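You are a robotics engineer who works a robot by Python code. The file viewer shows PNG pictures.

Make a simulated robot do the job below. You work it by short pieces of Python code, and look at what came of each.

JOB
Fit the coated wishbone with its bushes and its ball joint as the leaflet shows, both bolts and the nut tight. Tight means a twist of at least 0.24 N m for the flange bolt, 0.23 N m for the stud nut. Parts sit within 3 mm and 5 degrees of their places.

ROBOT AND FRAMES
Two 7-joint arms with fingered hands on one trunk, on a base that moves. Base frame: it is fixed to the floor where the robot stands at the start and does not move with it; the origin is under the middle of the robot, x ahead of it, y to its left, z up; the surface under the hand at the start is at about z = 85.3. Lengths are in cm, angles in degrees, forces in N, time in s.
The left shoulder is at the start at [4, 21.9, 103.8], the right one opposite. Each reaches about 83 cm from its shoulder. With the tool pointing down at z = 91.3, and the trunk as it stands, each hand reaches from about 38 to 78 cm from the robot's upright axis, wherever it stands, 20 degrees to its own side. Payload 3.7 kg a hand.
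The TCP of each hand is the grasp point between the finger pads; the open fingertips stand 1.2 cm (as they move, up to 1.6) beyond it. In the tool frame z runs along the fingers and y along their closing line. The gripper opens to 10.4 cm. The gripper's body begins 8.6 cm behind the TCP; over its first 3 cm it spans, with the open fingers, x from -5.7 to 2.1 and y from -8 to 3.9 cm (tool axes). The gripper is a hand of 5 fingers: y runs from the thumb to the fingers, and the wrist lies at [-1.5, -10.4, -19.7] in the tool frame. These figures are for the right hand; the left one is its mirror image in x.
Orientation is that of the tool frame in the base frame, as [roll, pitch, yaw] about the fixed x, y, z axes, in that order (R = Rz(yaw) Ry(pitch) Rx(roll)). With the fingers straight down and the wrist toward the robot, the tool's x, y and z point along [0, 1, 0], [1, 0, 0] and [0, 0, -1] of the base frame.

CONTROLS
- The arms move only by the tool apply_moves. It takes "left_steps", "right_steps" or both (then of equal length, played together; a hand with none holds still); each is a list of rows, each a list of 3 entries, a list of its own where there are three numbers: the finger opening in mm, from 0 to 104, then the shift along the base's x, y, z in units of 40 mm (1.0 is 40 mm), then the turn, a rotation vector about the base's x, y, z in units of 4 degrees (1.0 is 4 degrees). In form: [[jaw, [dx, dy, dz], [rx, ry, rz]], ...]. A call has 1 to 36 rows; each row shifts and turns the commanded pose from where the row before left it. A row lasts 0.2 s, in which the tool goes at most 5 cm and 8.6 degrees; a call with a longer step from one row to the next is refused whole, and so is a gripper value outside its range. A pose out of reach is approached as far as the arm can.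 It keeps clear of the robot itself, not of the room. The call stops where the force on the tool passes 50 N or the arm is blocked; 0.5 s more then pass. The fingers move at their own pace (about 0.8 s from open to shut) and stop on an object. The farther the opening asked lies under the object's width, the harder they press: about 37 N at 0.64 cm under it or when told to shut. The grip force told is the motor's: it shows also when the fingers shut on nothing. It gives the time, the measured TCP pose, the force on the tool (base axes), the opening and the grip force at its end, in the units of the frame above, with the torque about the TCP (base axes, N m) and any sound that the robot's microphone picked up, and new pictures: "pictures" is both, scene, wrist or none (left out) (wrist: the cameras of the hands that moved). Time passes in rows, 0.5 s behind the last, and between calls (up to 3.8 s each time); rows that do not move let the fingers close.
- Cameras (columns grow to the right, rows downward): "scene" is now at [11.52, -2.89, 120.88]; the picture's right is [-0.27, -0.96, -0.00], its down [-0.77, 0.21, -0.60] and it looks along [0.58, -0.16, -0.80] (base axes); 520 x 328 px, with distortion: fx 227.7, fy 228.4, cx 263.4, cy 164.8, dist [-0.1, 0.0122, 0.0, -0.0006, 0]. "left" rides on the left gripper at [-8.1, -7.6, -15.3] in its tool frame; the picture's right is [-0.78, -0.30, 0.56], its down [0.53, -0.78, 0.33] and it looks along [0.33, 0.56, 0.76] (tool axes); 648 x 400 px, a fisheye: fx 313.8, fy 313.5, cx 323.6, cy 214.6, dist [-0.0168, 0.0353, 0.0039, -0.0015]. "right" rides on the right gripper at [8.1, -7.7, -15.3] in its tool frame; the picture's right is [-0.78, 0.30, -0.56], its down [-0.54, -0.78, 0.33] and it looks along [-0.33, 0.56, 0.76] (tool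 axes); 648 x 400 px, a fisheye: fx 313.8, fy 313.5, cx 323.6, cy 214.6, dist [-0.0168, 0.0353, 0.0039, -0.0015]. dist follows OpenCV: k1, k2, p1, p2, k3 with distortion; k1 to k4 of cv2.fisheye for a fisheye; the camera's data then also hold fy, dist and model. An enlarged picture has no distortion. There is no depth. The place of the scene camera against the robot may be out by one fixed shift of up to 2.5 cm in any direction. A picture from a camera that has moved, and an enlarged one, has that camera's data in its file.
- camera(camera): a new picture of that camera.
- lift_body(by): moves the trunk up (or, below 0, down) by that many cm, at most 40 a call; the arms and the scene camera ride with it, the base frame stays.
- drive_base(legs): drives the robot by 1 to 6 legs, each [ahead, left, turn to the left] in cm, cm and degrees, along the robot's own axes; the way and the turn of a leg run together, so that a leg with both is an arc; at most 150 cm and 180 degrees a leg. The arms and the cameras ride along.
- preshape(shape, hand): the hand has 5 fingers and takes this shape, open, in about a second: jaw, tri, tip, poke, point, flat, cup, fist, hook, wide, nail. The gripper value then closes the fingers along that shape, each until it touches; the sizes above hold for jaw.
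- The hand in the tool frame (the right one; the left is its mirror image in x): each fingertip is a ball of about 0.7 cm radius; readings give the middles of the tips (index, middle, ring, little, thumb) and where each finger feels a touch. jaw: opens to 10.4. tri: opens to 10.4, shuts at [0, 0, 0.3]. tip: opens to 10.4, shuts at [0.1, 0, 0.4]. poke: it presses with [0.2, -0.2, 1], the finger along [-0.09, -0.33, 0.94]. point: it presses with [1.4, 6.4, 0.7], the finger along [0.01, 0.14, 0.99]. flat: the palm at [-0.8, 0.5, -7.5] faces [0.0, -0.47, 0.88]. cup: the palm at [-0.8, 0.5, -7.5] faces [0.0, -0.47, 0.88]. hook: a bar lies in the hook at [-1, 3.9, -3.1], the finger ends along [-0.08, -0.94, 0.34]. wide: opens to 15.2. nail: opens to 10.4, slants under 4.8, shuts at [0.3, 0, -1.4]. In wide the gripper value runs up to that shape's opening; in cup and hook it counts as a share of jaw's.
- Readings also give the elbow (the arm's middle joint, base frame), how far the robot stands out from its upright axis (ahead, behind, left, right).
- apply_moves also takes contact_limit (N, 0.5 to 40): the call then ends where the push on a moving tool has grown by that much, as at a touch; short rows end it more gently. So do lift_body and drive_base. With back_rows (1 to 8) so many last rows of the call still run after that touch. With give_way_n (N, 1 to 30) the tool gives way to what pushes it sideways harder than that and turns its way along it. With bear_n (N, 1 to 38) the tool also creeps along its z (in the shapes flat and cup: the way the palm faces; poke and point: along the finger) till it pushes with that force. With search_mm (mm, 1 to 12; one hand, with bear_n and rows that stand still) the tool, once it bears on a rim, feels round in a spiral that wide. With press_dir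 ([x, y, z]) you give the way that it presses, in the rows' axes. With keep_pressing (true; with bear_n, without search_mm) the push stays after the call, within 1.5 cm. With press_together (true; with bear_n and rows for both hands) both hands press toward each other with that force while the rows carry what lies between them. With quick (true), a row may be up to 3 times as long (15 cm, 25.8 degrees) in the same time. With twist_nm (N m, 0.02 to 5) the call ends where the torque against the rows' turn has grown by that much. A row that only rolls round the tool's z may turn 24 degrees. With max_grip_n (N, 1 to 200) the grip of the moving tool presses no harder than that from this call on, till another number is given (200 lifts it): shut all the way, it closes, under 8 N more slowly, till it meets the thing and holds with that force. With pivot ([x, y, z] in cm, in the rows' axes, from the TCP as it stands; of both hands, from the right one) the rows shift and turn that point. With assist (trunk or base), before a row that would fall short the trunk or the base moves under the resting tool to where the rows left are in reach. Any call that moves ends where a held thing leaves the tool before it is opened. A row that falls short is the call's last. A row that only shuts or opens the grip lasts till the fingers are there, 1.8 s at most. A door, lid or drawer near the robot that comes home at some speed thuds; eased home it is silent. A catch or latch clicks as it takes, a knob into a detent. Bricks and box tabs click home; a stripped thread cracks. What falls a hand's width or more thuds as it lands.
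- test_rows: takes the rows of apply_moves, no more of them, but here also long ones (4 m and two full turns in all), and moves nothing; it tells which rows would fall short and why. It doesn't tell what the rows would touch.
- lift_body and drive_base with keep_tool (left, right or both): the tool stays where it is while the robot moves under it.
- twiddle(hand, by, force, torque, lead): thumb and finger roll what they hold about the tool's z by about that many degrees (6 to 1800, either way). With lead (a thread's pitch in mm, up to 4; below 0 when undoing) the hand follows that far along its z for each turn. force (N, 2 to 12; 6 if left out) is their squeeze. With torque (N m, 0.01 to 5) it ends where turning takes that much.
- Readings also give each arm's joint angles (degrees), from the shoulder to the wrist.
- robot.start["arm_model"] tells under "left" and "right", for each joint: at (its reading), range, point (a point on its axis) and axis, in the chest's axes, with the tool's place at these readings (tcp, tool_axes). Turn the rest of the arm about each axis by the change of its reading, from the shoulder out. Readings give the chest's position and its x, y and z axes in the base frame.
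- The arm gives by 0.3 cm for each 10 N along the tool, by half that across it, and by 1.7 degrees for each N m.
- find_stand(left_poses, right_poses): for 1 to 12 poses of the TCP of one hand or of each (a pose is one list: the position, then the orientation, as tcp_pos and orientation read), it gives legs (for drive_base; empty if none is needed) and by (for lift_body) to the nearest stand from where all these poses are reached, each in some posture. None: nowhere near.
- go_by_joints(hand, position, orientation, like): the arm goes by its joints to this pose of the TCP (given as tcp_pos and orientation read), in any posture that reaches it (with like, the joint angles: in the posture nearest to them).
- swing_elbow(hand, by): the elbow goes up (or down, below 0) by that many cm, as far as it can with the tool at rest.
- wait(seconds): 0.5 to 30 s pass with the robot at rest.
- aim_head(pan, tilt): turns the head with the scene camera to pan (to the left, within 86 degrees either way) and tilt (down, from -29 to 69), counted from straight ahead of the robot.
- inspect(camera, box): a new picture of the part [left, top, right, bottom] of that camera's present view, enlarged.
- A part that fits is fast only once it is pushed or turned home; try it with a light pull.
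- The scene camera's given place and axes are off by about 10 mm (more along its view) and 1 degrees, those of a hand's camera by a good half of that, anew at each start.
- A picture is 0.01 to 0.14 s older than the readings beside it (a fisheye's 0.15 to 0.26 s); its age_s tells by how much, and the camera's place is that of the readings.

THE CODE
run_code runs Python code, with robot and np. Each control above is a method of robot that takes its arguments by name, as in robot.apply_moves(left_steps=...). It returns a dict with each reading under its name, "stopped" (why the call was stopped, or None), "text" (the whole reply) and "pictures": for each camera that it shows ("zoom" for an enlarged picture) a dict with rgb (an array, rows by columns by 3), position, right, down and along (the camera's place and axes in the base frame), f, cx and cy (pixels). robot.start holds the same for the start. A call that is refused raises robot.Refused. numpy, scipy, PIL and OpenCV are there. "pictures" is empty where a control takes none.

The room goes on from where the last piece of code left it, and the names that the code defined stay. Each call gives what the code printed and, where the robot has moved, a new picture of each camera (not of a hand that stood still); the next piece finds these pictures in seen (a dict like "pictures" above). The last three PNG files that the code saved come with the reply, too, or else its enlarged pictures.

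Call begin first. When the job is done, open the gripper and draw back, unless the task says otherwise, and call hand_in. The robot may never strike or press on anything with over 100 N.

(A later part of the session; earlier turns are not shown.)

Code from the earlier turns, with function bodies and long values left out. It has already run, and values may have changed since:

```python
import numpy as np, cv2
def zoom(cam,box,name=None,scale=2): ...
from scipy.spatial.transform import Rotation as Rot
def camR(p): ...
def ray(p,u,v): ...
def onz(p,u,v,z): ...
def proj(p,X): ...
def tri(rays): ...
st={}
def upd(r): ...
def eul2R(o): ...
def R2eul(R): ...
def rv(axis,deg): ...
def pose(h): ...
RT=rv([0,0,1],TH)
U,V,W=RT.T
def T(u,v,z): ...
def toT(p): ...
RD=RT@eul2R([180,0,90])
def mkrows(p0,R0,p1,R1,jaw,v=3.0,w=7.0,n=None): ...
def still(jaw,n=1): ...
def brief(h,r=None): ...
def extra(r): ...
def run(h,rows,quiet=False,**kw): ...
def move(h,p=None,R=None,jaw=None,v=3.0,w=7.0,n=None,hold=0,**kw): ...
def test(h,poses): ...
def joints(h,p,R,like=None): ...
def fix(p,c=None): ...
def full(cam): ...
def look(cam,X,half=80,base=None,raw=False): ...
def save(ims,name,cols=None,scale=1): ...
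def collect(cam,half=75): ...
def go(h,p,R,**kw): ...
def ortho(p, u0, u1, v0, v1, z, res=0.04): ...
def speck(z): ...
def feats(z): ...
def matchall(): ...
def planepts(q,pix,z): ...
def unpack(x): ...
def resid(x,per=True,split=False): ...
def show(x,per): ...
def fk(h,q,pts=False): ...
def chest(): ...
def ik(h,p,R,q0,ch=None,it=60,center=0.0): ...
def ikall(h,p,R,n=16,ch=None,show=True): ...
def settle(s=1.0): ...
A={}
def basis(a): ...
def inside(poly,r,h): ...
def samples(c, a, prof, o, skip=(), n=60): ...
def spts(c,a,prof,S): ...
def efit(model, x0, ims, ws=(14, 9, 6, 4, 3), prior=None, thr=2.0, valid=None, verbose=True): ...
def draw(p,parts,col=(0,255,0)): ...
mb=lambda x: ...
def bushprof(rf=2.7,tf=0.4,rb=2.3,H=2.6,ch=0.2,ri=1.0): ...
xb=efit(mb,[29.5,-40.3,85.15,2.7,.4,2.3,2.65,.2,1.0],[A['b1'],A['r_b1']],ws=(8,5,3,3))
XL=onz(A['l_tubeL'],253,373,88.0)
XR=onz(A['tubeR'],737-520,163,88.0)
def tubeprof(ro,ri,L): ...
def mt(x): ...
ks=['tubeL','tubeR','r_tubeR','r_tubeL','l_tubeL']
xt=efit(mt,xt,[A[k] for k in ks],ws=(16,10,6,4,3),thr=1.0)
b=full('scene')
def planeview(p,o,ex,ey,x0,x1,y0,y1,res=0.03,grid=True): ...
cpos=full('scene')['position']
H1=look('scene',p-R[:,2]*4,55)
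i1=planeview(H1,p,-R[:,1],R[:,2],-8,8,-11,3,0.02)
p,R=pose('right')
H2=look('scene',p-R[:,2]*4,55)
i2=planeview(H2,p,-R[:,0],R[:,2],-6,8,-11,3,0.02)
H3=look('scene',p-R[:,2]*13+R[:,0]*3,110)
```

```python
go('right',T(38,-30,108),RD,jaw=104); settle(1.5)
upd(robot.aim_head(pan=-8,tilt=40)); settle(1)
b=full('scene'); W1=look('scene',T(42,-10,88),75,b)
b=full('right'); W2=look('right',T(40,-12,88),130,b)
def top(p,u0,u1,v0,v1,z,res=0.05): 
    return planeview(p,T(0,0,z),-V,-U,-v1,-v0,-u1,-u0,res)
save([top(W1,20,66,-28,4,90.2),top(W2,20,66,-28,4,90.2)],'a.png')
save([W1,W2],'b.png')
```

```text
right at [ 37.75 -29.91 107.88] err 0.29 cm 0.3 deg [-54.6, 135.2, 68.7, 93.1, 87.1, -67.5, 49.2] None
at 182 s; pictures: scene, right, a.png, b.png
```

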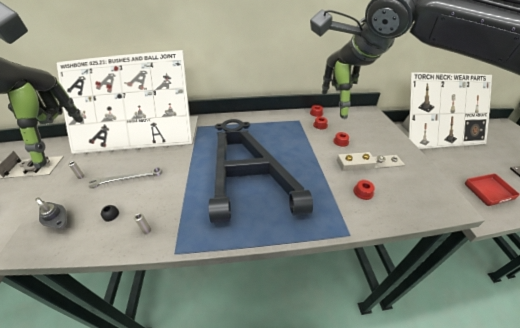

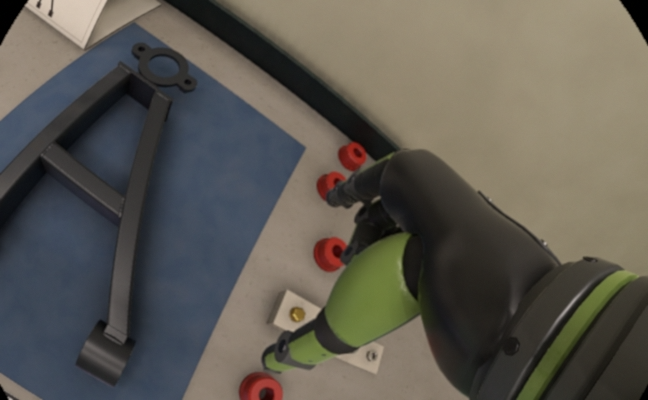

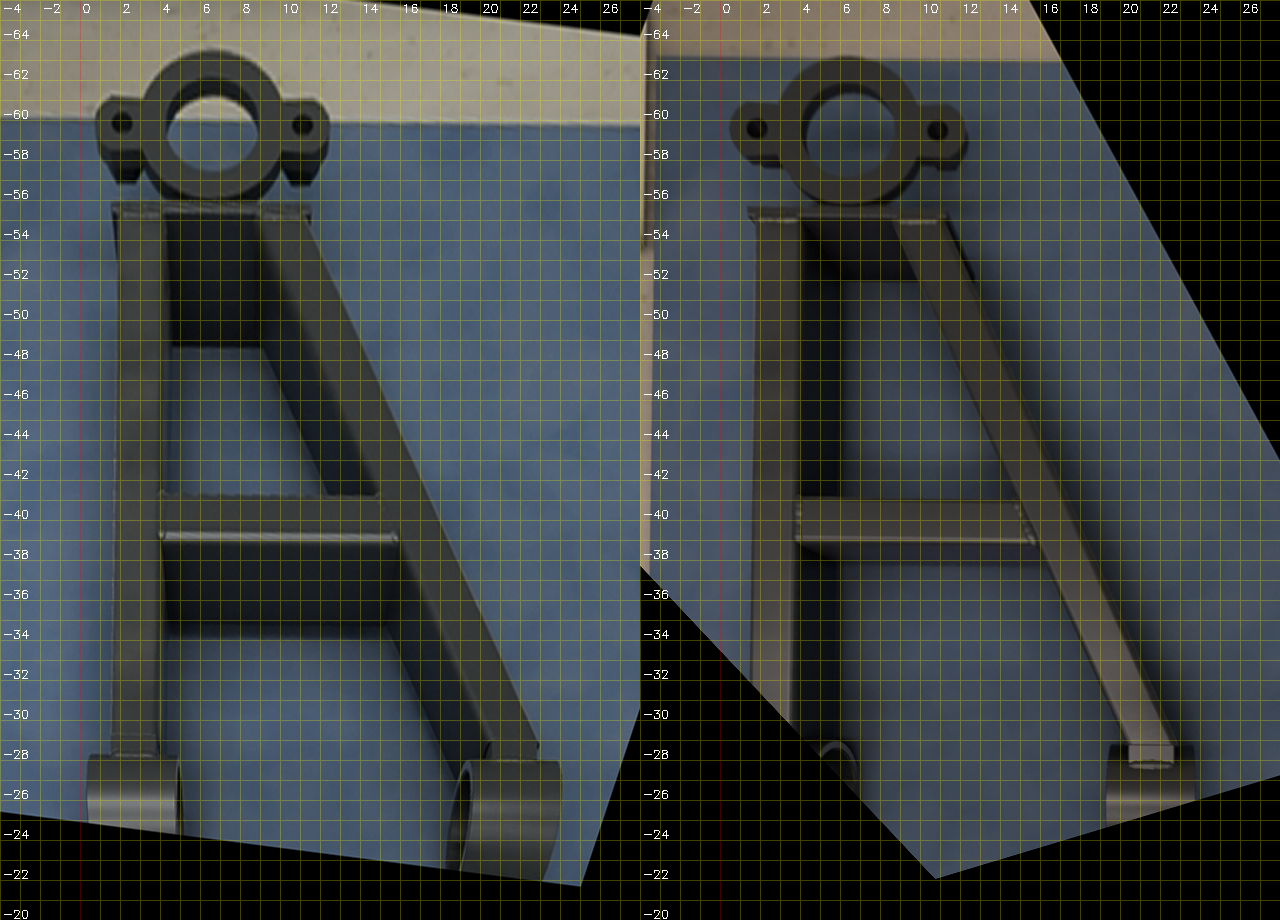

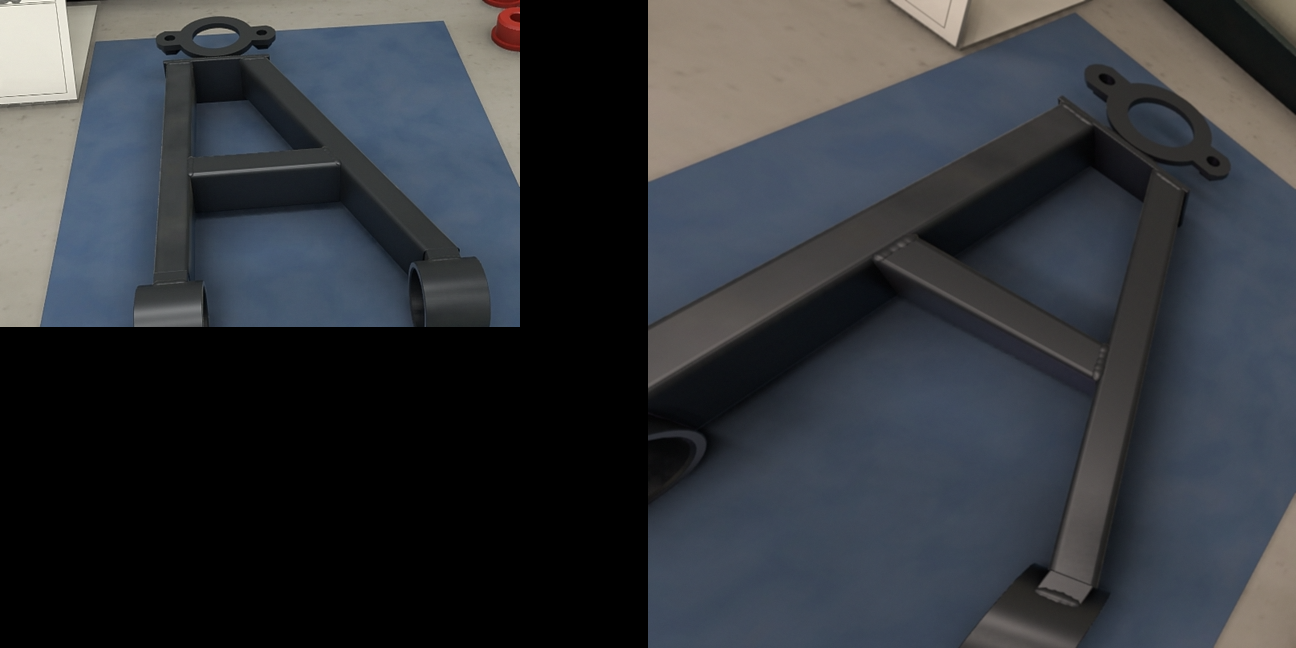

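```python
def tips(h):
    p,R=pose(h); return p+np.array(st[h+'_fingertips'])@R.T
go('right',T(25,-34.5,96),rv(W,0)@RD,jaw=10)
go('right',T(23,-35,88),RD,jaw=10)
r=move('right',T(23,-35,85.5),RD,v=0.2,contact_limit=2.0); print(tips('right')[[0,4]]@RT)
r=settle(1); brief('right',r); print(tips('right')[[0,4]]@RT)
go('right',T(23,-35,88),RD)
go('right',T(23,-29,88),RD)
r=move('right',T(23,-29,85.5),RD,v=0.2,contact_limit=2.0); print(tips('right')[[0,4]]@RT)
r=settle(1); brief('right',r); print(tips('right')[[0,4]]@RT)
go('right',T(23,-32,98),RD)
```

```text
right at [ 25.25 -34.69  96.04] err 0.32 cm 0.2 deg [-47.5, 112.4, 49.4, 127.8, 68.2, -61.5, 65.2] None
right at [ 22.98 -34.9   88.03] err 0.11 cm 0.2 deg [-50.7, 113.2, 35.4, 132.2, 49.6, -53.4, 79.0] None
right t 190.2 T [ 22.93 -35.08  86.31] F [-0.92 -0.07  0.8 ] M [0.04 0.02 0.01] open 0.76 grip 0.0 z [ 0.01 -0.01 -1.  ] y [1.   0.   0.01] stop stopped in row 12 (right hand): the force on the tool changed by as much as was asked; the commanded pose now lies on the row's line, as far along as the tool got
   > right_touch: [[0.38, 1.45, 1.29], -, -, -, -]
   > right joints allow a turn about the tool's z of: [100.0, -30.0]
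   > stopped in row 12 (right hand): the force on the tool changed by as much as was asked; the commanded pose now lies on the row's line, as far along as the tool got
[[ 24.08 -34.96  85.87]
 [ 21.58 -35.1   85.98]]
right t 191.2 T [ 22.85 -35.12  86.27] F [ 1.07 -0.41 -0.8 ] M [-0.    0.01 -0.01] open 0.84 grip 0.0 z [ 0.   -0.01 -1.  ] y [1. 0. 0.] stop None
   > left_mean force: [-0.25, 0.32, 0.27]
   > right_mean force: [0.07, 0.08, 0.14]
[[ 24.   -35.01  85.83]
 [ 21.5  -35.14  85.95]]
right at [ 23.06 -34.91  88.  ] err 0.10 cm 0.4 deg [-47.1, 115.1, 31.0, 132.2, 49.1, -51.4, 81.6] None
right at [ 23.12 -29.03  88.05] err 0.13 cm 0.1 deg [-54.0, 128.0, 38.4, 133.7, 47.7, -55.9, 96.0] None
right t 195.2 T [ 23.12 -28.99  86.57] F [0.01 0.32 0.5 ] M [-0.    0.01 -0.01] open 0.85 grip 0.1 z [-0. -0. -1.] y [ 1. -0.  0.] stop stopped in row 9 (right hand): the force on the tool changed by as much as was asked; the commanded pose now lies on the row's line, as far along as the tool got
   > right_touch: [[0.33, 1.44, 1.29], -, -, -, -]
   > right joints allow a turn about the tool's z of: [50.0, -50.0]
   > stopped in row 9 (right hand): the force on the tool changed by as much as was asked; the commanded pose now lies on the row's line, as far along as the tool got
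[[ 24.27 -28.87  86.13]
 [ 21.77 -29.    86.25]]
right t 196.2 T [ 23.12 -28.98  86.57] F [-0.49 -0.46  1.3 ] M [-0.01  0.02 -0.03] open 0.85 grip 0.0 z [-0. -0. -1.] y [ 1. -0.  0.] stop None
   > left_mean force: [0.15, -0.04, 0.13]
   > right_mean force: [-0.3, -0.24, 0.58]
   > right_touch: [[0.31, 1.46, 1.26], -, -, -, -]
[[ 24.27 -28.86  86.13]
 [ 21.77 -28.98  86.25]]
right at [ 22.93 -31.84  98.05] err 0.18 cm 0.1 deg [-28.2, 123.4, 32.4, 132.8, 73.9, -54.6, 74.8] None
at 198 s; pictures: scene, right
```

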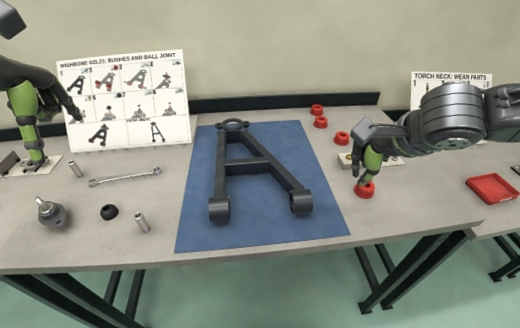

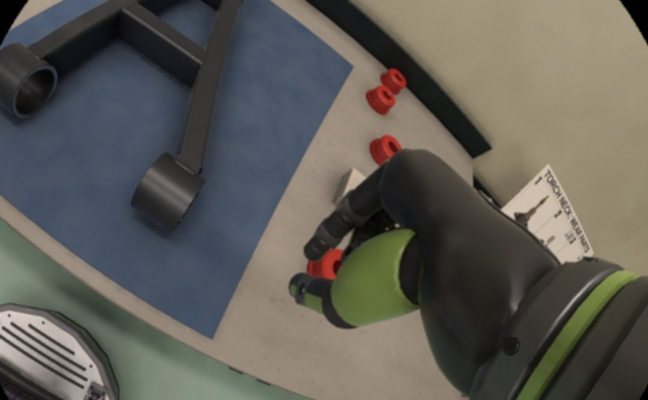

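```python
ZT=85.05; ZM=85.33
def Rp(yaw,lean=0,pitch=0): return rv(W,yaw)@rv(U,lean)@rv(V,-pitch)@RD
def chain(h,poses,ch=None,q0=None,step=10):
    q=np.array(st[h+'_joint angles'] if q0 is None else q0,float); cp,cR=ch or chest()
    p0,R0=fk(h,q); p0=cR@p0+cp; R0=cR@R0
    for p,R in poses:
        dq=Rot.from_matrix(R@R0.T).as_rotvec(); n=int(max(np.linalg.norm(p-p0)/6,np.degrees(np.linalg.norm(dq))/step))+1; worst=0; mm=999
        for k in range(1,n+1):
            q,err,P,mg=ik(h,p0+(p-p0)*k/n,Rot.from_rotvec(dq*k/n).as_matrix()@R0,q,ch,it=16,center=6); worst=max(worst,err); mm=min(mm,mg)
        print('  ',np.round(q),'err %.1f margin %.0f (%.0f)'%(worst,mg,mm),'elbow',toT(P[3]).round(),'wrist',toT(P[5]).round()); p0,R0=p,R
    return q
print(toT(chest()[0]))
for y2 in (0,45,90):
    print('yaw2',y2)
    chain('right',[(T(29.5,-40.3,86.5),Rp(0,45)),(T(29.5,-40.3,95),Rp(0,45)),(T(29.5,-40.3,95),Rp(y2,-56)),(T(29.5,-40.3,88),Rp(y2,-56)),(T(29.5,-40.3,88),Rp(y2,0)),(T(26,-25,88.3),Rp(0,0))])
```

```text
[-18.9   -7.99 111.4 ]
yaw2 0
   [-66. 103.  38.  95. 164. -24. -26.] err 0.3 margin 0 (0) elbow [ -6. -60. 114.] wrist [ 19. -55. 100.]
   [-43. 100.  30.  99. 143. -32.  -0.] err 0.0 margin 21 (12) elbow [ -9. -61. 115.] wrist [ 19. -55. 108.]
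   [-57. 147.  39. 119.  50. -92.  68.] err 0.1 margin 0 (0) elbow [  9. -46. 125.] wrist [ 19. -25. 107.]
   [-66. 147.  38. 116.  43. -92.  75.] err 2.1 margin 0 (0) elbow [ 11. -46. 121.] wrist [ 20. -26. 102.]
   [-44. 120.  23. 115.  61. -37.  68.] err 0.0 margin 22 (3) elbow [ -2. -57. 122.] wrist [ 19. -42. 108.]
   [-55. 140.  40. 127.  52. -53. 102.] err 0.0 margin 7 (7) elbow [  7. -49. 125.] wrist [ 16. -26. 108.]
yaw2 45
   [-66. 103.  38.  95. 164. -24. -26.] err 0.3 margin 0 (0) elbow [ -6. -60. 114.] wrist [ 19. -55. 100.]
   [-43. 100.  30.  99. 143. -32.  -0.] err 0.0 margin 21 (12) elbow [ -9. -61. 115.] wrist [ 19. -55. 108.]
   [-38. 119.  18. 135.  11. -54.  44.] err 0.0 margin 9 (9) elbow [ -3. -57. 123.] wrist [ 11. -37. 107.]
   [-55. 124.  19. 131.  -4. -58.  58.] err 0.0 margin 11 (11) elbow [  1. -56. 120.] wrist [ 11. -37. 100.]
   [-41. 145.  -6.  99.  33.  26.  75.] err 0.0 margin 2 (2) elbow [  4. -48. 130.] wrist [ 23. -49. 108.]
   [-54. 141.  39. 127.  52. -52. 103.] err 0.0 margin 6 (3) elbow [  7. -49. 125.] wrist [ 16. -26. 108.]
yaw2 90
   [-66. 103.  38.  95. 164. -24. -26.] err 0.3 margin 0 (0) elbow [ -6. -60. 114.] wrist [ 19. -55. 100.]
   [-43. 100.  30.  99. 143. -32.  -0.] err 0.0 margin 21 (12) elbow [ -9. -61. 115.] wrist [ 19. -55. 108.]
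   [ -19.   86.   13.  116.  118.  -28. -106.] err 0.0 margin 28 (23) elbow [-13. -61. 109.] wrist [ 14. -51. 107.]
   [  -6.   77.   -6.  112.  113.  -27. -113.] err 0.0 margin 32 (30) elbow [-13. -61. 104.] wrist [ 14. -51. 100.]
   [ 56.  54. -42.  76. 103. -94. -73.] err 0.0 margin 21 (21) elbow [  2. -55. 102.] wrist [ 31. -51. 108.]
   [ 58.  50. -60. 127.  42. -91.  66.] err 0.0 margin 17 (17) elbow [  4. -53. 101.] wrist [ 16. -26. 108.]
at 198 s; pictures: none, as the robot has not moved
```

```python
def stand(u,v,z,yaw=0): return (T(u,v,z),RT@rv([0,0,1],yaw))
for ch in [stand(-19,-8,112),stand(-19,-8,120),stand(-22,-14,118)]:
  print('stand',toT(ch[0]))
  for y2 in (30,90):
    print(' yaw2',y2)
    q0=ik('right',T(25,-35,100),RD,[70,55,-50,120,80,-80,50],ch,center=6)[0]
    chain('right',[(T(29.5,-40.3,86.5),Rp(0,45)),(T(29.5,-40.3,95),Rp(y2,-56)),(T(29.5,-40.3,88),Rp(y2,-56)),(T(29.5,-40.3,88),Rp(y2,0)),(T(26,-25,88.3),Rp(0,0)),(T(26,-6,88.3),Rp(0,0))],ch,q0)
```

```text
stand [-19.  -8. 112.]
 yaw2 30
   [ 47.  79. -64.  94. 130. -32.  -2.] err 0.0 margin 34 (21) elbow [ -9. -60. 108.] wrist [ 19. -55.  99.]
   [ 66.  66. -74. 133.  16. -85.  17.] err 0.0 margin 11 (11) elbow [ -1. -58. 107.] wrist [ 13. -32. 107.]
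   [ 56.  64. -78. 128.   3. -80.  23.] err 0.0 margin 16 (13) elbow [ -2. -57. 104.] wrist [ 13. -32. 100.]
   [ 62.  74. -64. 105.  82. -53.  -0.] err 0.0 margin 39 (16) elbow [ -5. -60. 108.] wrist [ 21. -47. 108.]
   [ 66.  52. -71. 127.  43. -86.  70.] err 0.0 margin 17 (17) elbow [  5. -53. 104.] wrist [ 16. -27. 108.]
   [ 78.  16. -86. 111.  43. -96.  90.] err 0.0 margin 19 (19) elbow [ 15. -37. 106.] wrist [ 16.  -8. 108.]
 yaw2 90
   [ 47.  79. -64.  94. 130. -32.  -2.] err 0.0 margin 34 (21) elbow [ -9. -60. 108.] wrist [ 19. -55.  99.]
   [  28.   90.  -38.  115.  125.  -24. -112.] err 0.0 margin 29 (29) elbow [-13. -61. 112.] wrist [ 14. -51. 107.]
   [  18.   84.  -37.  111.  130.  -19. -126.] err 0.0 margin 33 (30) elbow [-12. -61. 109.] wrist [ 14. -51. 100.]
   [ 59.  55. -49.  75. 106. -91. -75.] err 0.0 margin 24 (24) elbow [  2. -55. 103.] wrist [ 31. -51. 108.]
   [ 59.  50. -63. 127.  41. -89.  67.] err 0.0 margin 17 (17) elbow [  4. -53. 102.] wrist [ 16. -27. 108.]
   [ 75.  16. -83. 111.  41. -98.  88.] err 0.0 margin 17 (17) elbow [ 15. -37. 105.] wrist [ 16.  -8. 108.]
stand [-19.  -8. 120.]
 yaw2 30
   [ 30.  70. -52.  86. 130. -31. -13.] err 0.0 margin 34 (21) elbow [ -8. -59. 110.] wrist [ 19. -55.  99.]
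   [ 48.  63. -71. 128.   1. -80.  21.] err 0.0 margin 16 (16) elbow [ -2. -57. 110.] wrist [ 13. -32. 107.]
   [ 40.  59. -73. 120. -10. -74.  27.] err 0.0 margin 24 (20) elbow [ -3. -56. 107.] wrist [ 13. -32. 100.]
   [ 49.  70. -63. 101.  76. -44.  -2.] err 0.0 margin 43 (24) elbow [ -5. -59. 113.] wrist [ 21. -47. 108.]
   [ 48.  49. -66. 122.  29. -81.  67.] err 0.0 margin 22 (22) elbow [  2. -52. 106.] wrist [ 16. -27. 108.]
   [ 57.  15. -78. 107.  23. -96.  80.] err 0.0 margin 19 (19) elbow [ 11. -36. 104.] wrist [ 16.  -8. 108.]
 yaw2 90
   [ 30.  70. -52.  86. 130. -31. -13.] err 0.0 margin 34 (21) elbow [ -8. -59. 110.] wrist [ 19. -55.  99.]
   [  -6.   66.   -1.  111.  101.  -36. -109.] err 0.0 margin 33 (33) elbow [-14. -59. 107.] wrist [ 14. -51. 107.]
   [  -6.   55.   -3.  104.   99.  -39. -120.] err 0.0 margin 40 (37) elbow [-15. -56. 102.] wrist [ 14. -51. 100.]
   [ 46.  49. -38.  71.  96. -89. -81.] err 0.0 margin 26 (26) elbow [  2. -53. 106.] wrist [ 31. -51. 108.]
   [ 34.  43. -49. 122.  25. -86.  56.] err 0.0 margin 22 (22) elbow [ -0. -50. 101.] wrist [ 16. -27. 108.]
   [ 48.  12. -67. 107.  15. -99.  70.] err 0.0 margin 16 (16) elbow [  9. -35. 100.] wrist [ 16.  -8. 108.]
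stand [-22. -14. 118.]
 yaw2 30
   [ 43.  66. -63.  90. 115. -26.   7.] err 0.0 margin 49 (24) elbow [ -8. -64. 108.] wrist [ 19. -55.  99.]
   [ 65.  51. -84. 123.   6. -88.  24.] err 0.0 margin 21 (21) elbow [  2. -59. 109.] wrist [ 13. -32. 107.]
   [ 56.  49. -85. 116.  -4. -83.  28.] err 0.0 margin 28 (24) elbow [  1. -58. 106.] wrist [ 13. -32. 100.]
   [ 58.  62. -68. 101.  69. -50.   9.] err 0.0 margin 43 (27) elbow [ -3. -63. 110.] wrist [ 21. -47. 108.]
   [ 59.  38. -72. 115.  32. -85.  71.] err 0.0 margin 29 (29) elbow [  5. -54. 105.] wrist [ 16. -27. 108.]
   [ 67.   5. -82.  93.  30. -92.  83.] err 0.0 margin 23 (23) elbow [ 11. -36. 106.] wrist [ 16.  -8. 108.]
 yaw2 90
   [ 43.  66. -63.  90. 115. -26.   7.] err 0.0 margin 49 (24) elbow [ -8. -64. 108.] wrist [ 19. -55.  99.]
   [ 36.  74. -49. 113.  91. -22. -88.] err 0.0 margin 31 (31) elbow [-11. -66. 111.] wrist [ 14. -51. 107.]
   [  28.   69.  -50.  107.   96.  -16. -101.] err 0.0 margin 37 (34) elbow [-11. -65. 107.] wrist [ 14. -51. 100.]
   [ 59.  46. -56.  70. 103. -82. -75.] err 0.0 margin 33 (33) elbow [  2. -58. 107.] wrist [ 31. -51. 108.]
   [ 54.  36. -67. 115.  30. -87.  67.] err 0.0 margin 28 (28) elbow [  4. -53. 103.] wrist [ 16. -27. 108.]
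   [ 64.   4. -79.  93.  27. -93.  80.] err 0.0 margin 22 (21) elbow [ 11. -36. 104.] wrist [ 16.  -8. 108.]
at 198 s; pictures: none, as the robot has not moved
```

```python
go('right',T(27,-36,110),RD,jaw=70)
upd(robot.lift_body(by=6)); print(toT(chest()[0]))
q=ik('right',T(27,-36,114),RD,[70,62,-65,115,80,-75,45],center=0)[0]; print(q)
joints('right',T(27,-36,114),RD,like=q)
go('right',T(48,-48,104),RD,jaw=104); settle(1.5)
b=full('right'); bs=full('scene')
G={'b2':(51,-41),'b3':(63,-38),'b4':(72,-39)}
ims=[]
for k,(u,v) in G.items():
    A['r_'+k]=look('right',T(u,v,86.3),45,b); A['s_'+k]=look('scene',T(u,v,86.3),25,bs); ims+=[A['r_'+k],A['s_'+k]]
save(ims[::2]+ims[1::2],'a.png',3,0.7)
```

```text
right at [ 26.87 -36.07 109.94] err 0.16 cm 0.1 deg [-19.5, 124.2, 38.4, 113.3, 98.8, -62.6, 47.3] None
[-18.83  -7.97 117.44]
[ 90.94  64.06 -57.61 115.3   75.99 -95.62  46.52]
right t 205.1 T [ 27.07 -35.93 114.06] F [-0.37 -0.84  0.5 ] M [-0.02  0.02 -0.01] open 7.3 grip 0.0 z [ 0. -0. -1.] y [ 1.  0. -0.] stop None
[90.6, 63.1, -56.4, 114.9, 75.7, -96.9, 46.4] [  0.7  -57.16 118.44]
right at [ 47.88 -47.84 103.9 ] err 0.22 cm 0.1 deg [84.9, 44.6, -62.2, 54.4, 68.2, -70.4, 6.6] None
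at 210 s; pictures: scene, right, left, a.png
```

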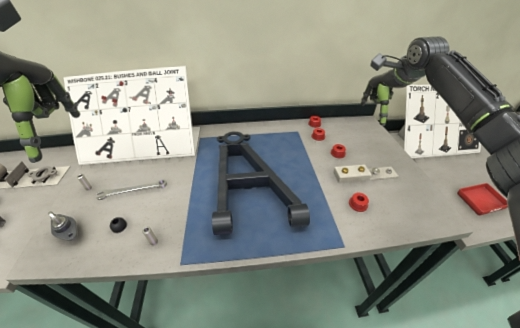

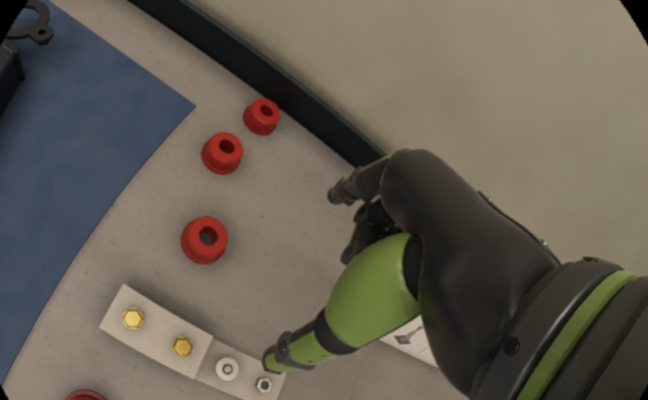

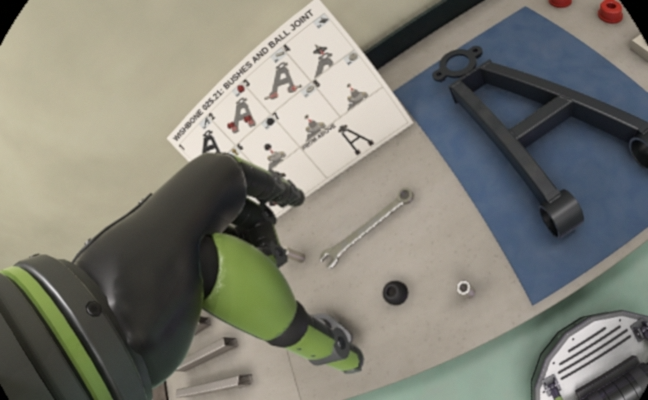

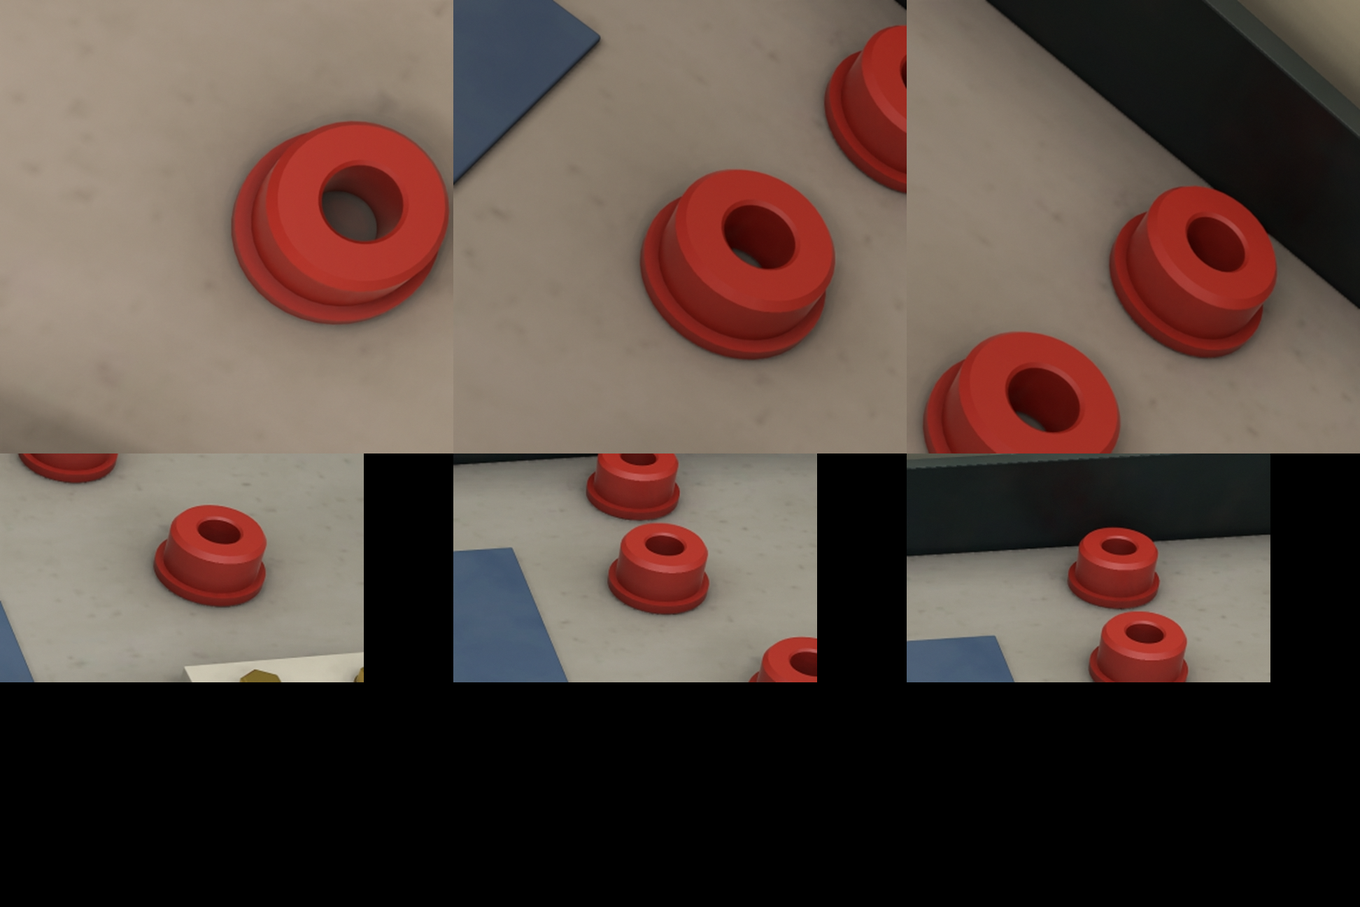

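```python
BP=bushprof(2.7,0.48,2.32,2.65,0.22,1.03)
BU={'b1':np.array([29.51,-40.33])}
for k,(px,py) in dict(b2=(516,288),b3=(1085-648,336),b4=(1737-1296,347)).items():
    X=toT(onz(A['r_'+k],px,py,ZT+2.65))
    m=lambda x:[(T(x[0],x[1],x[2]),W,BP,(0,))]
    x=efit(m,[X[0],X[1],ZT],[A['r_'+k]],ws=(8,5,3),prior=[1,1,.01]); BU[k]=x[:2]
    x=efit(m,x,[A['r_'+k],A['s_'+k]],ws=(8,5,3),prior=[1,1,1])
for n,(u,v) in dict(leafL=(406,157),leafR=(470,154),back=(330,118),back2=(200,137),tableR=(468,235),edge=(180,280),tray=(478,214)).items(): print(n,toT(onz(fix(bs),u,v,ZT)))
A['r_bolts']=look('right',T(40.5,-41,87.5),50,b); A['r_nut']=look('right',T(40.5,-51,86.5),45,b)
A['s_bolts']=look('scene',T(40.5,-45,87.5),36,bs)
save([A['r_bolts'],A['r_nut']],'a.png'); save([A['s_bolts']],'b.png',1,2)
```

```text
fit [52.404, -43.034, 85.055] n 356 med px 0.45
fit [52.38, -43.034, 85.116] n 673 med px 0.59
fit [63.485, -39.179, 85.102] n 353 med px 0.51
fit [63.471, -39.182, 85.112] n 646 med px 0.93
fit [72.772, -40.556, 85.055] n 356 med px 0.49
fit [72.666, -40.56, 85.154] n 652 med px 0.96
leafL [ 47.34 -67.89  85.05]
leafR [ 45.71 -96.75  85.05]
back [ 76.97 -49.16  85.05]
back2 [69.22  6.72 85.05]
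tableR [ 14.66 -66.56  85.05]
edge [14.5   7.14 85.05]
tray [ 20.16 -75.45  85.05]
at 210 s; pictures: a.png, b.png
```

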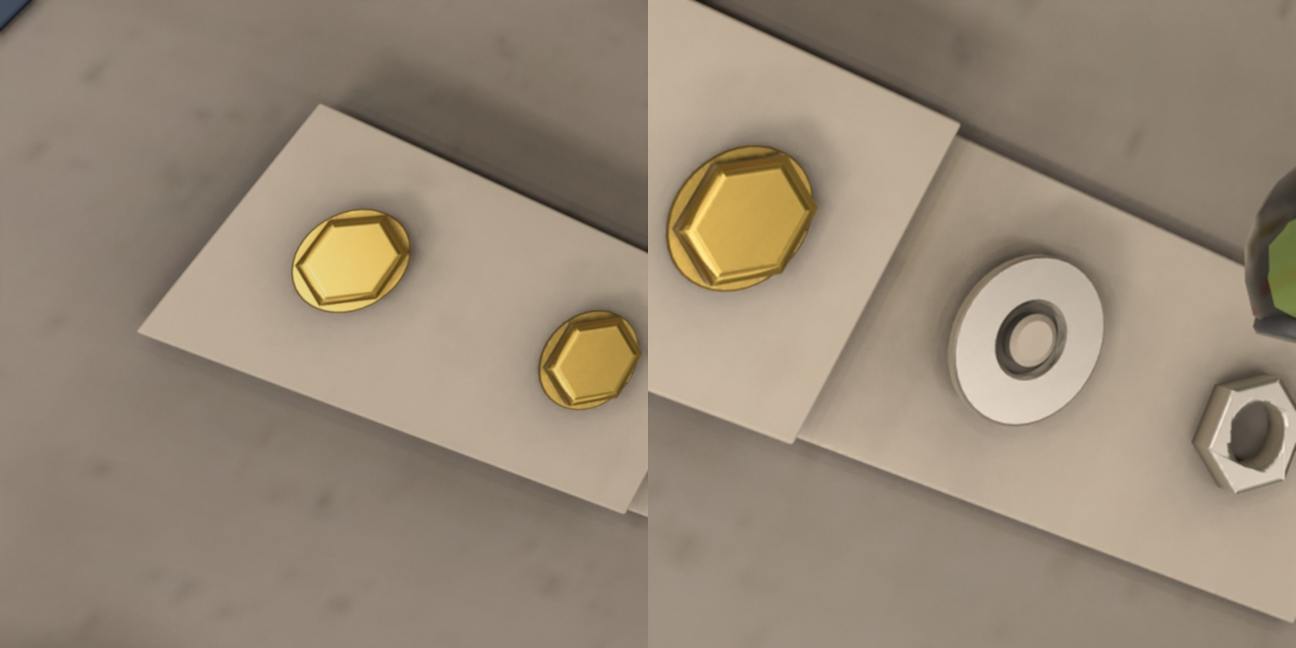

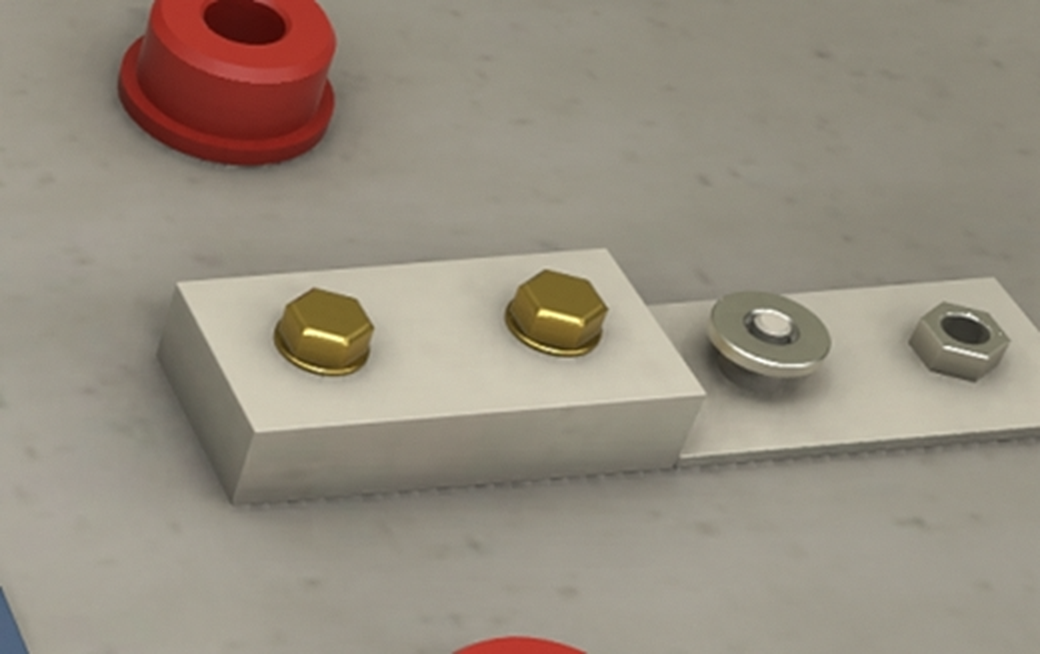

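```python
def perr(h,p,R):
    p1,R1=pose(h); return np.linalg.norm(p1-p),np.degrees(Rot.from_matrix(R1@R.T).magnitude())
def goto(h,p,R,tol=0.1,tries=2,say=True,**kw):
    r=move(h,p,R,hold=2,quiet=True,**kw)
    for k in range(tries):
        if r['stopped']: break
        e,a=perr(h,p,R)
        if e<tol and a<0.5: break
        if e>1.5 or a>5: break
        r=move(h,p,R,hold=2,quiet=True,**{k:v for k,v in kw.items() if k!='n'})
    e,a=perr(h,p,R)
    if say or r['stopped'] or e>0.5 or a>2: print(h,'at',toT(pose(h)[0]),'err %.2f cm %.1f deg'%(e,a),np.round(st[h+'_joint angles']),'F',toT(st[h+'_ft_force']),r['stopped'] or '')
    if r['stopped'] or e>1.0 or a>4: extra(r); raise RuntimeError('move did not arrive')
    return r
GZ=0.35
def tcp4(G,R): return np.array(G)-GZ*R[:,2]
goto('right',T(31,-41,102),RD,jaw=66)
R1=Rp(0,45); Gp=T(*BU['b1'],ZT+1.4)
goto('right',tcp4(Gp+6*W,R1),R1)
upd(robot.aim_head(pan=-30,tilt=42)); settle(0.5)
print(tips('right')@RT, toT(st['right_elbow']))
save([look('scene',Gp+3*W,45),look('right',Gp+2*W,110)],'a.png')
```

```text
right at [ 30.96 -40.92 101.96] err 0.10 cm 0.4 deg [ 71.  71. -59. 112.  65. -75.  40.] F [-0.23 -0.28 -0.3 ] 
right at [ 29.51 -40.63  92.74] err 0.07 cm 0.1 deg [ 42.  80. -57.  95. 127. -33.   0.] F [ 0.73  0.01 -0.3 ] 
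[[ 33.52 -40.33  92.48]
 [ 29.09 -44.62  95.45]
 [ 28.77 -46.34  94.83]
 [ 28.75 -47.59  94.54]
 [ 25.41 -40.42  92.51]] [ -9.13 -60.86 112.95]
at 217 s; pictures: scene, right, a.png
```

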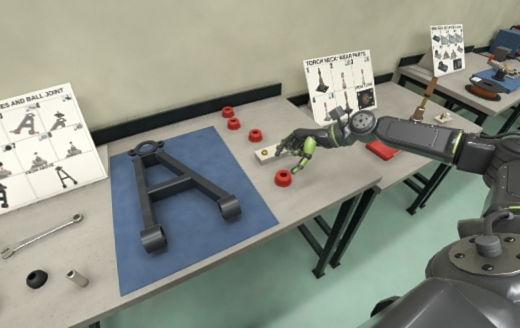

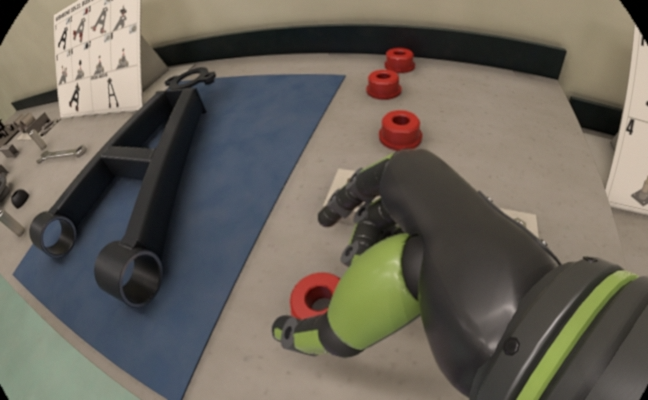

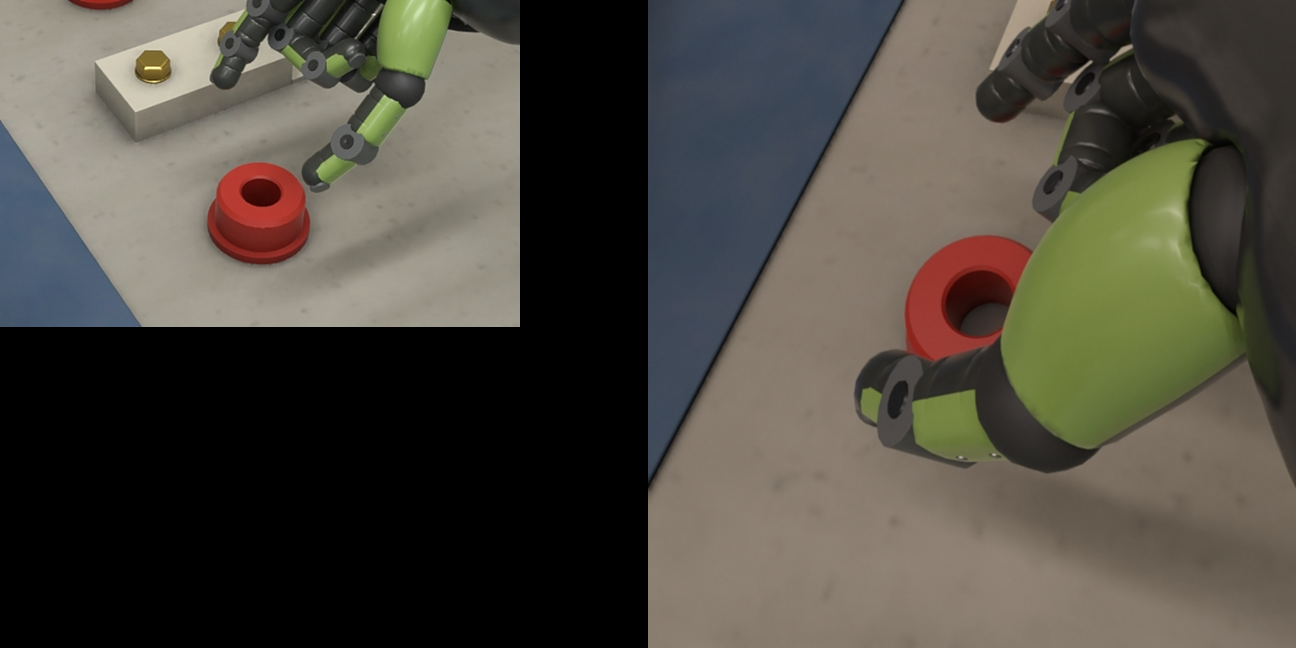

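```python
r=move('right',tcp4(Gp,R1),R1,v=0.5,contact_limit=4,hold=1)
settle(0.6); print(tips('right')@RT, toT(Gp))
save([look('scene',Gp+1*W,35),look('right',Gp+1*W,80)],'a.png')
```

```text
right t 220.5 T [ 29.61 -40.58  86.76] F [-1.09 -0.54 -0.4 ] M [ 0.01 -0.01 -0.01] open 6.64 grip 0.1 z [ 0.    0.71 -0.71] y [ 1. -0.  0.] stop None
   > right joints allow a turn about the tool's z of: [0.0, -90.0]
[[ 33.62 -40.26  86.5 ]
 [ 29.2  -44.54  89.47]
 [ 28.87 -46.26  88.85]
 [ 28.85 -47.52  88.56]
 [ 25.51 -40.35  86.53]] [ 29.51 -40.33  86.45]
at 221 s; pictures: scene, right, a.png
```

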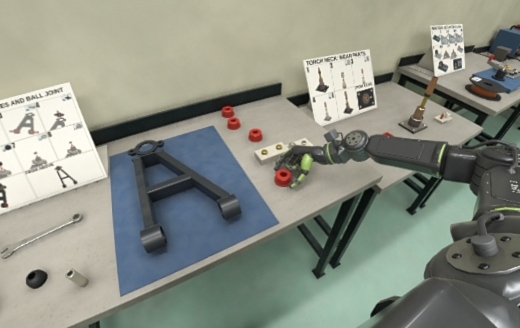

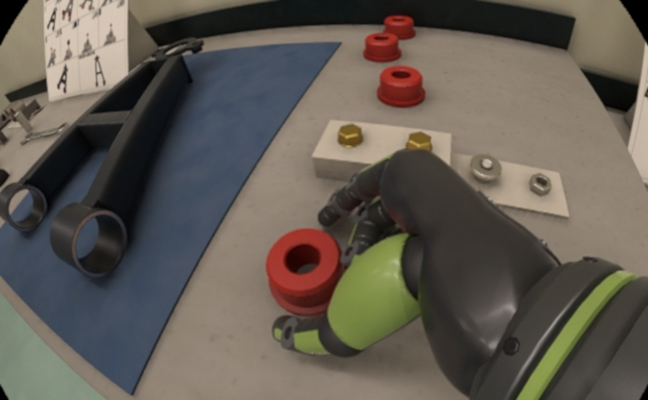

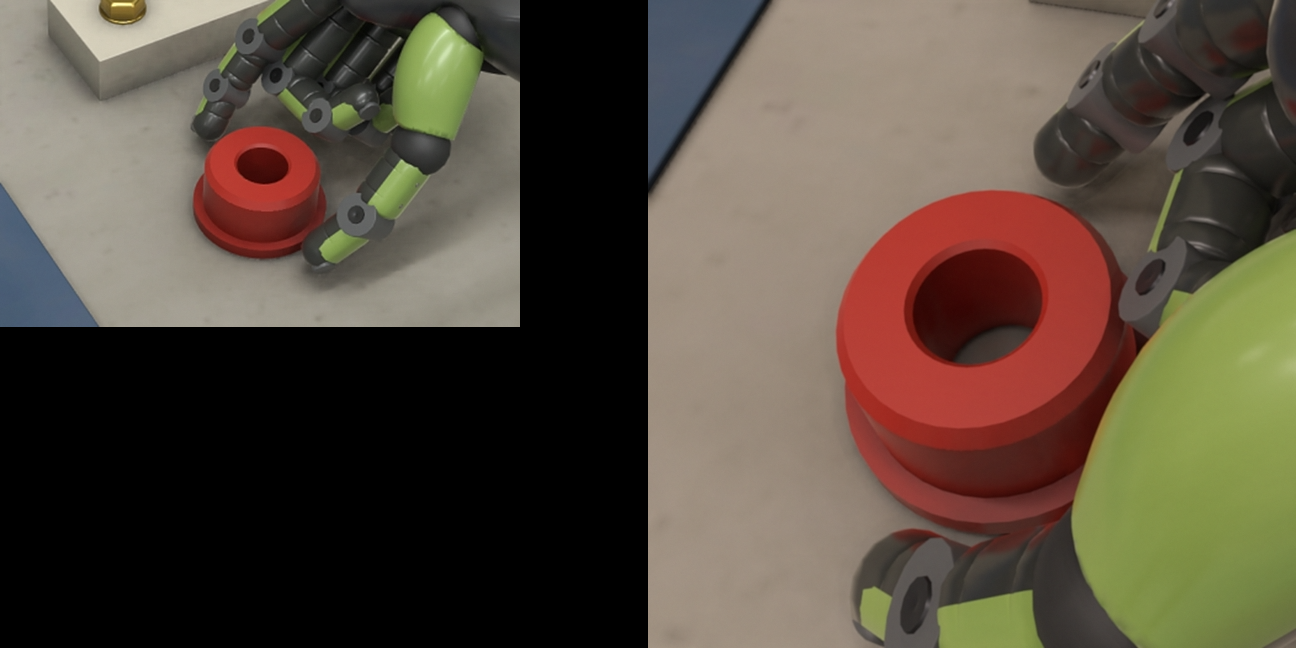

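```python
def grip(h,jaw=0,f=10,n=3,**kw): 
    r=run(h,still(jaw,n),max_grip_n=f,**kw); print('   tips',st[h+'_fingertips'][0],st[h+'_fingertips'][4]); return r
def axis_of(x0,a0):
    e1,e2,a=basis(a0); v=a+e1*x0[0]+e2*x0[1]; return v/np.linalg.norm(v)
def fitpart(prof,c0,a0,ims,skip=(0,),ws=(14,9,5,3),prior=(1,1,1,.3,.3),valid=None,name=None,thr=2.0):
    ims=[i for i in ims if i is not None]
    m=lambda x:[(np.array(c0)+x[:3],axis_of(x[3:5],a0),prof,skip)]
    x=efit(m,np.zeros(5),ims,ws=ws,prior=prior,valid=valid,thr=thr)
    c,a=m(x)[0][:2]
    if name: save([draw(i,m(x)) for i in ims],name)
    return c,a
def redvalid(ims):
    Ms=[]
    for p in ims:
        g=p['rgb'].astype(np.float32); m=((g[...,0]>1.6*g[...,1])&(g[...,0]>45)).astype(np.uint8)
        Ms.append(cv2.dilate(m,np.ones((9,9),np.uint8)))
    return lambda k,X,u: Ms[k][np.clip(u[:,1].astype(int),0,Ms[k].shape[0]-1),np.clip(u[:,0].astype(int),0,Ms[k].shape[1]-1)]>0
def fitbush(c0,a0,cams=('scene','right'),name='a.png',ws=(20,12,7,4,3)):
    ims=[look(c,c0+1.3*a0,30 if c=='scene' else 75) for c in cams]; ims=[i for i in ims if i is not None]
    c,a=fitpart(BP,c0,a0,ims,valid=redvalid(ims),name=name,ws=ws); print('bush flange centre',toT(c),'axis',toT(a).round(3)); return c,a
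grip('right',0,10)
r=move('right',tcp4(Gp+3*W,R1),R1,v=0.8,hold=2); settle(0.5)
c,a=fitbush(Gp+3*W-1.4*W,W); p,R=pose('right'); print('in tool',R.T@(c-p),R.T@a)
```

```text
right t 223.3 T [ 29.61 -40.55  86.78] F [-0.27 -0.5   0.6 ] M [ 0.02 -0.   -0.01] open 4.0 grip 9.7 z [ 0.    0.71 -0.71] y [ 1. -0.  0.] stop None
   > left_mean force: [0.25, 0.06, 0.01]
   > right_mean force: [-0.06, -0.16, 0.11]
   > right_touch: [[-0.12, 2.2, 0.28], -, -, -, [0.11, -2.38, 0.27]]
   > right joints allow a turn about the tool's z of: [0.0, -90.0]
   tips [-0.08, 2.56, 0.34] [-0.06, -2.87, 0.36]
right t 224.7 T [ 29.36 -40.73  89.56] F [-0.47  0.17  0.1 ] M [-0.03 -0.03  0.  ] open 3.99 grip 9.9 z [ 0.    0.71 -0.71] y [ 1. -0.  0.] stop None
   > left_mean force: [0.08, 0.02, -0.03]
   > right_mean force: [-0.26, -0.28, -0.36]
   > right_touch: [[-0.09, 2.11, 0.35], -, -, -, [0.16, -2.33, 0.28]]
   > right joints allow a turn about the tool's z of: [0.0, -100.0]
fit [-0.125, -0.053, -0.158, 0.016, 0.013] n 621 med px 0.76
bush flange centre [ 29.41 -40.42  87.89] axis [-0.02  0.01  1.  ]
in tool [-0.94  0.04  1.39] [ 0.72 -0.02 -0.7 ]
at 225 s; pictures: scene, right, a.png
```

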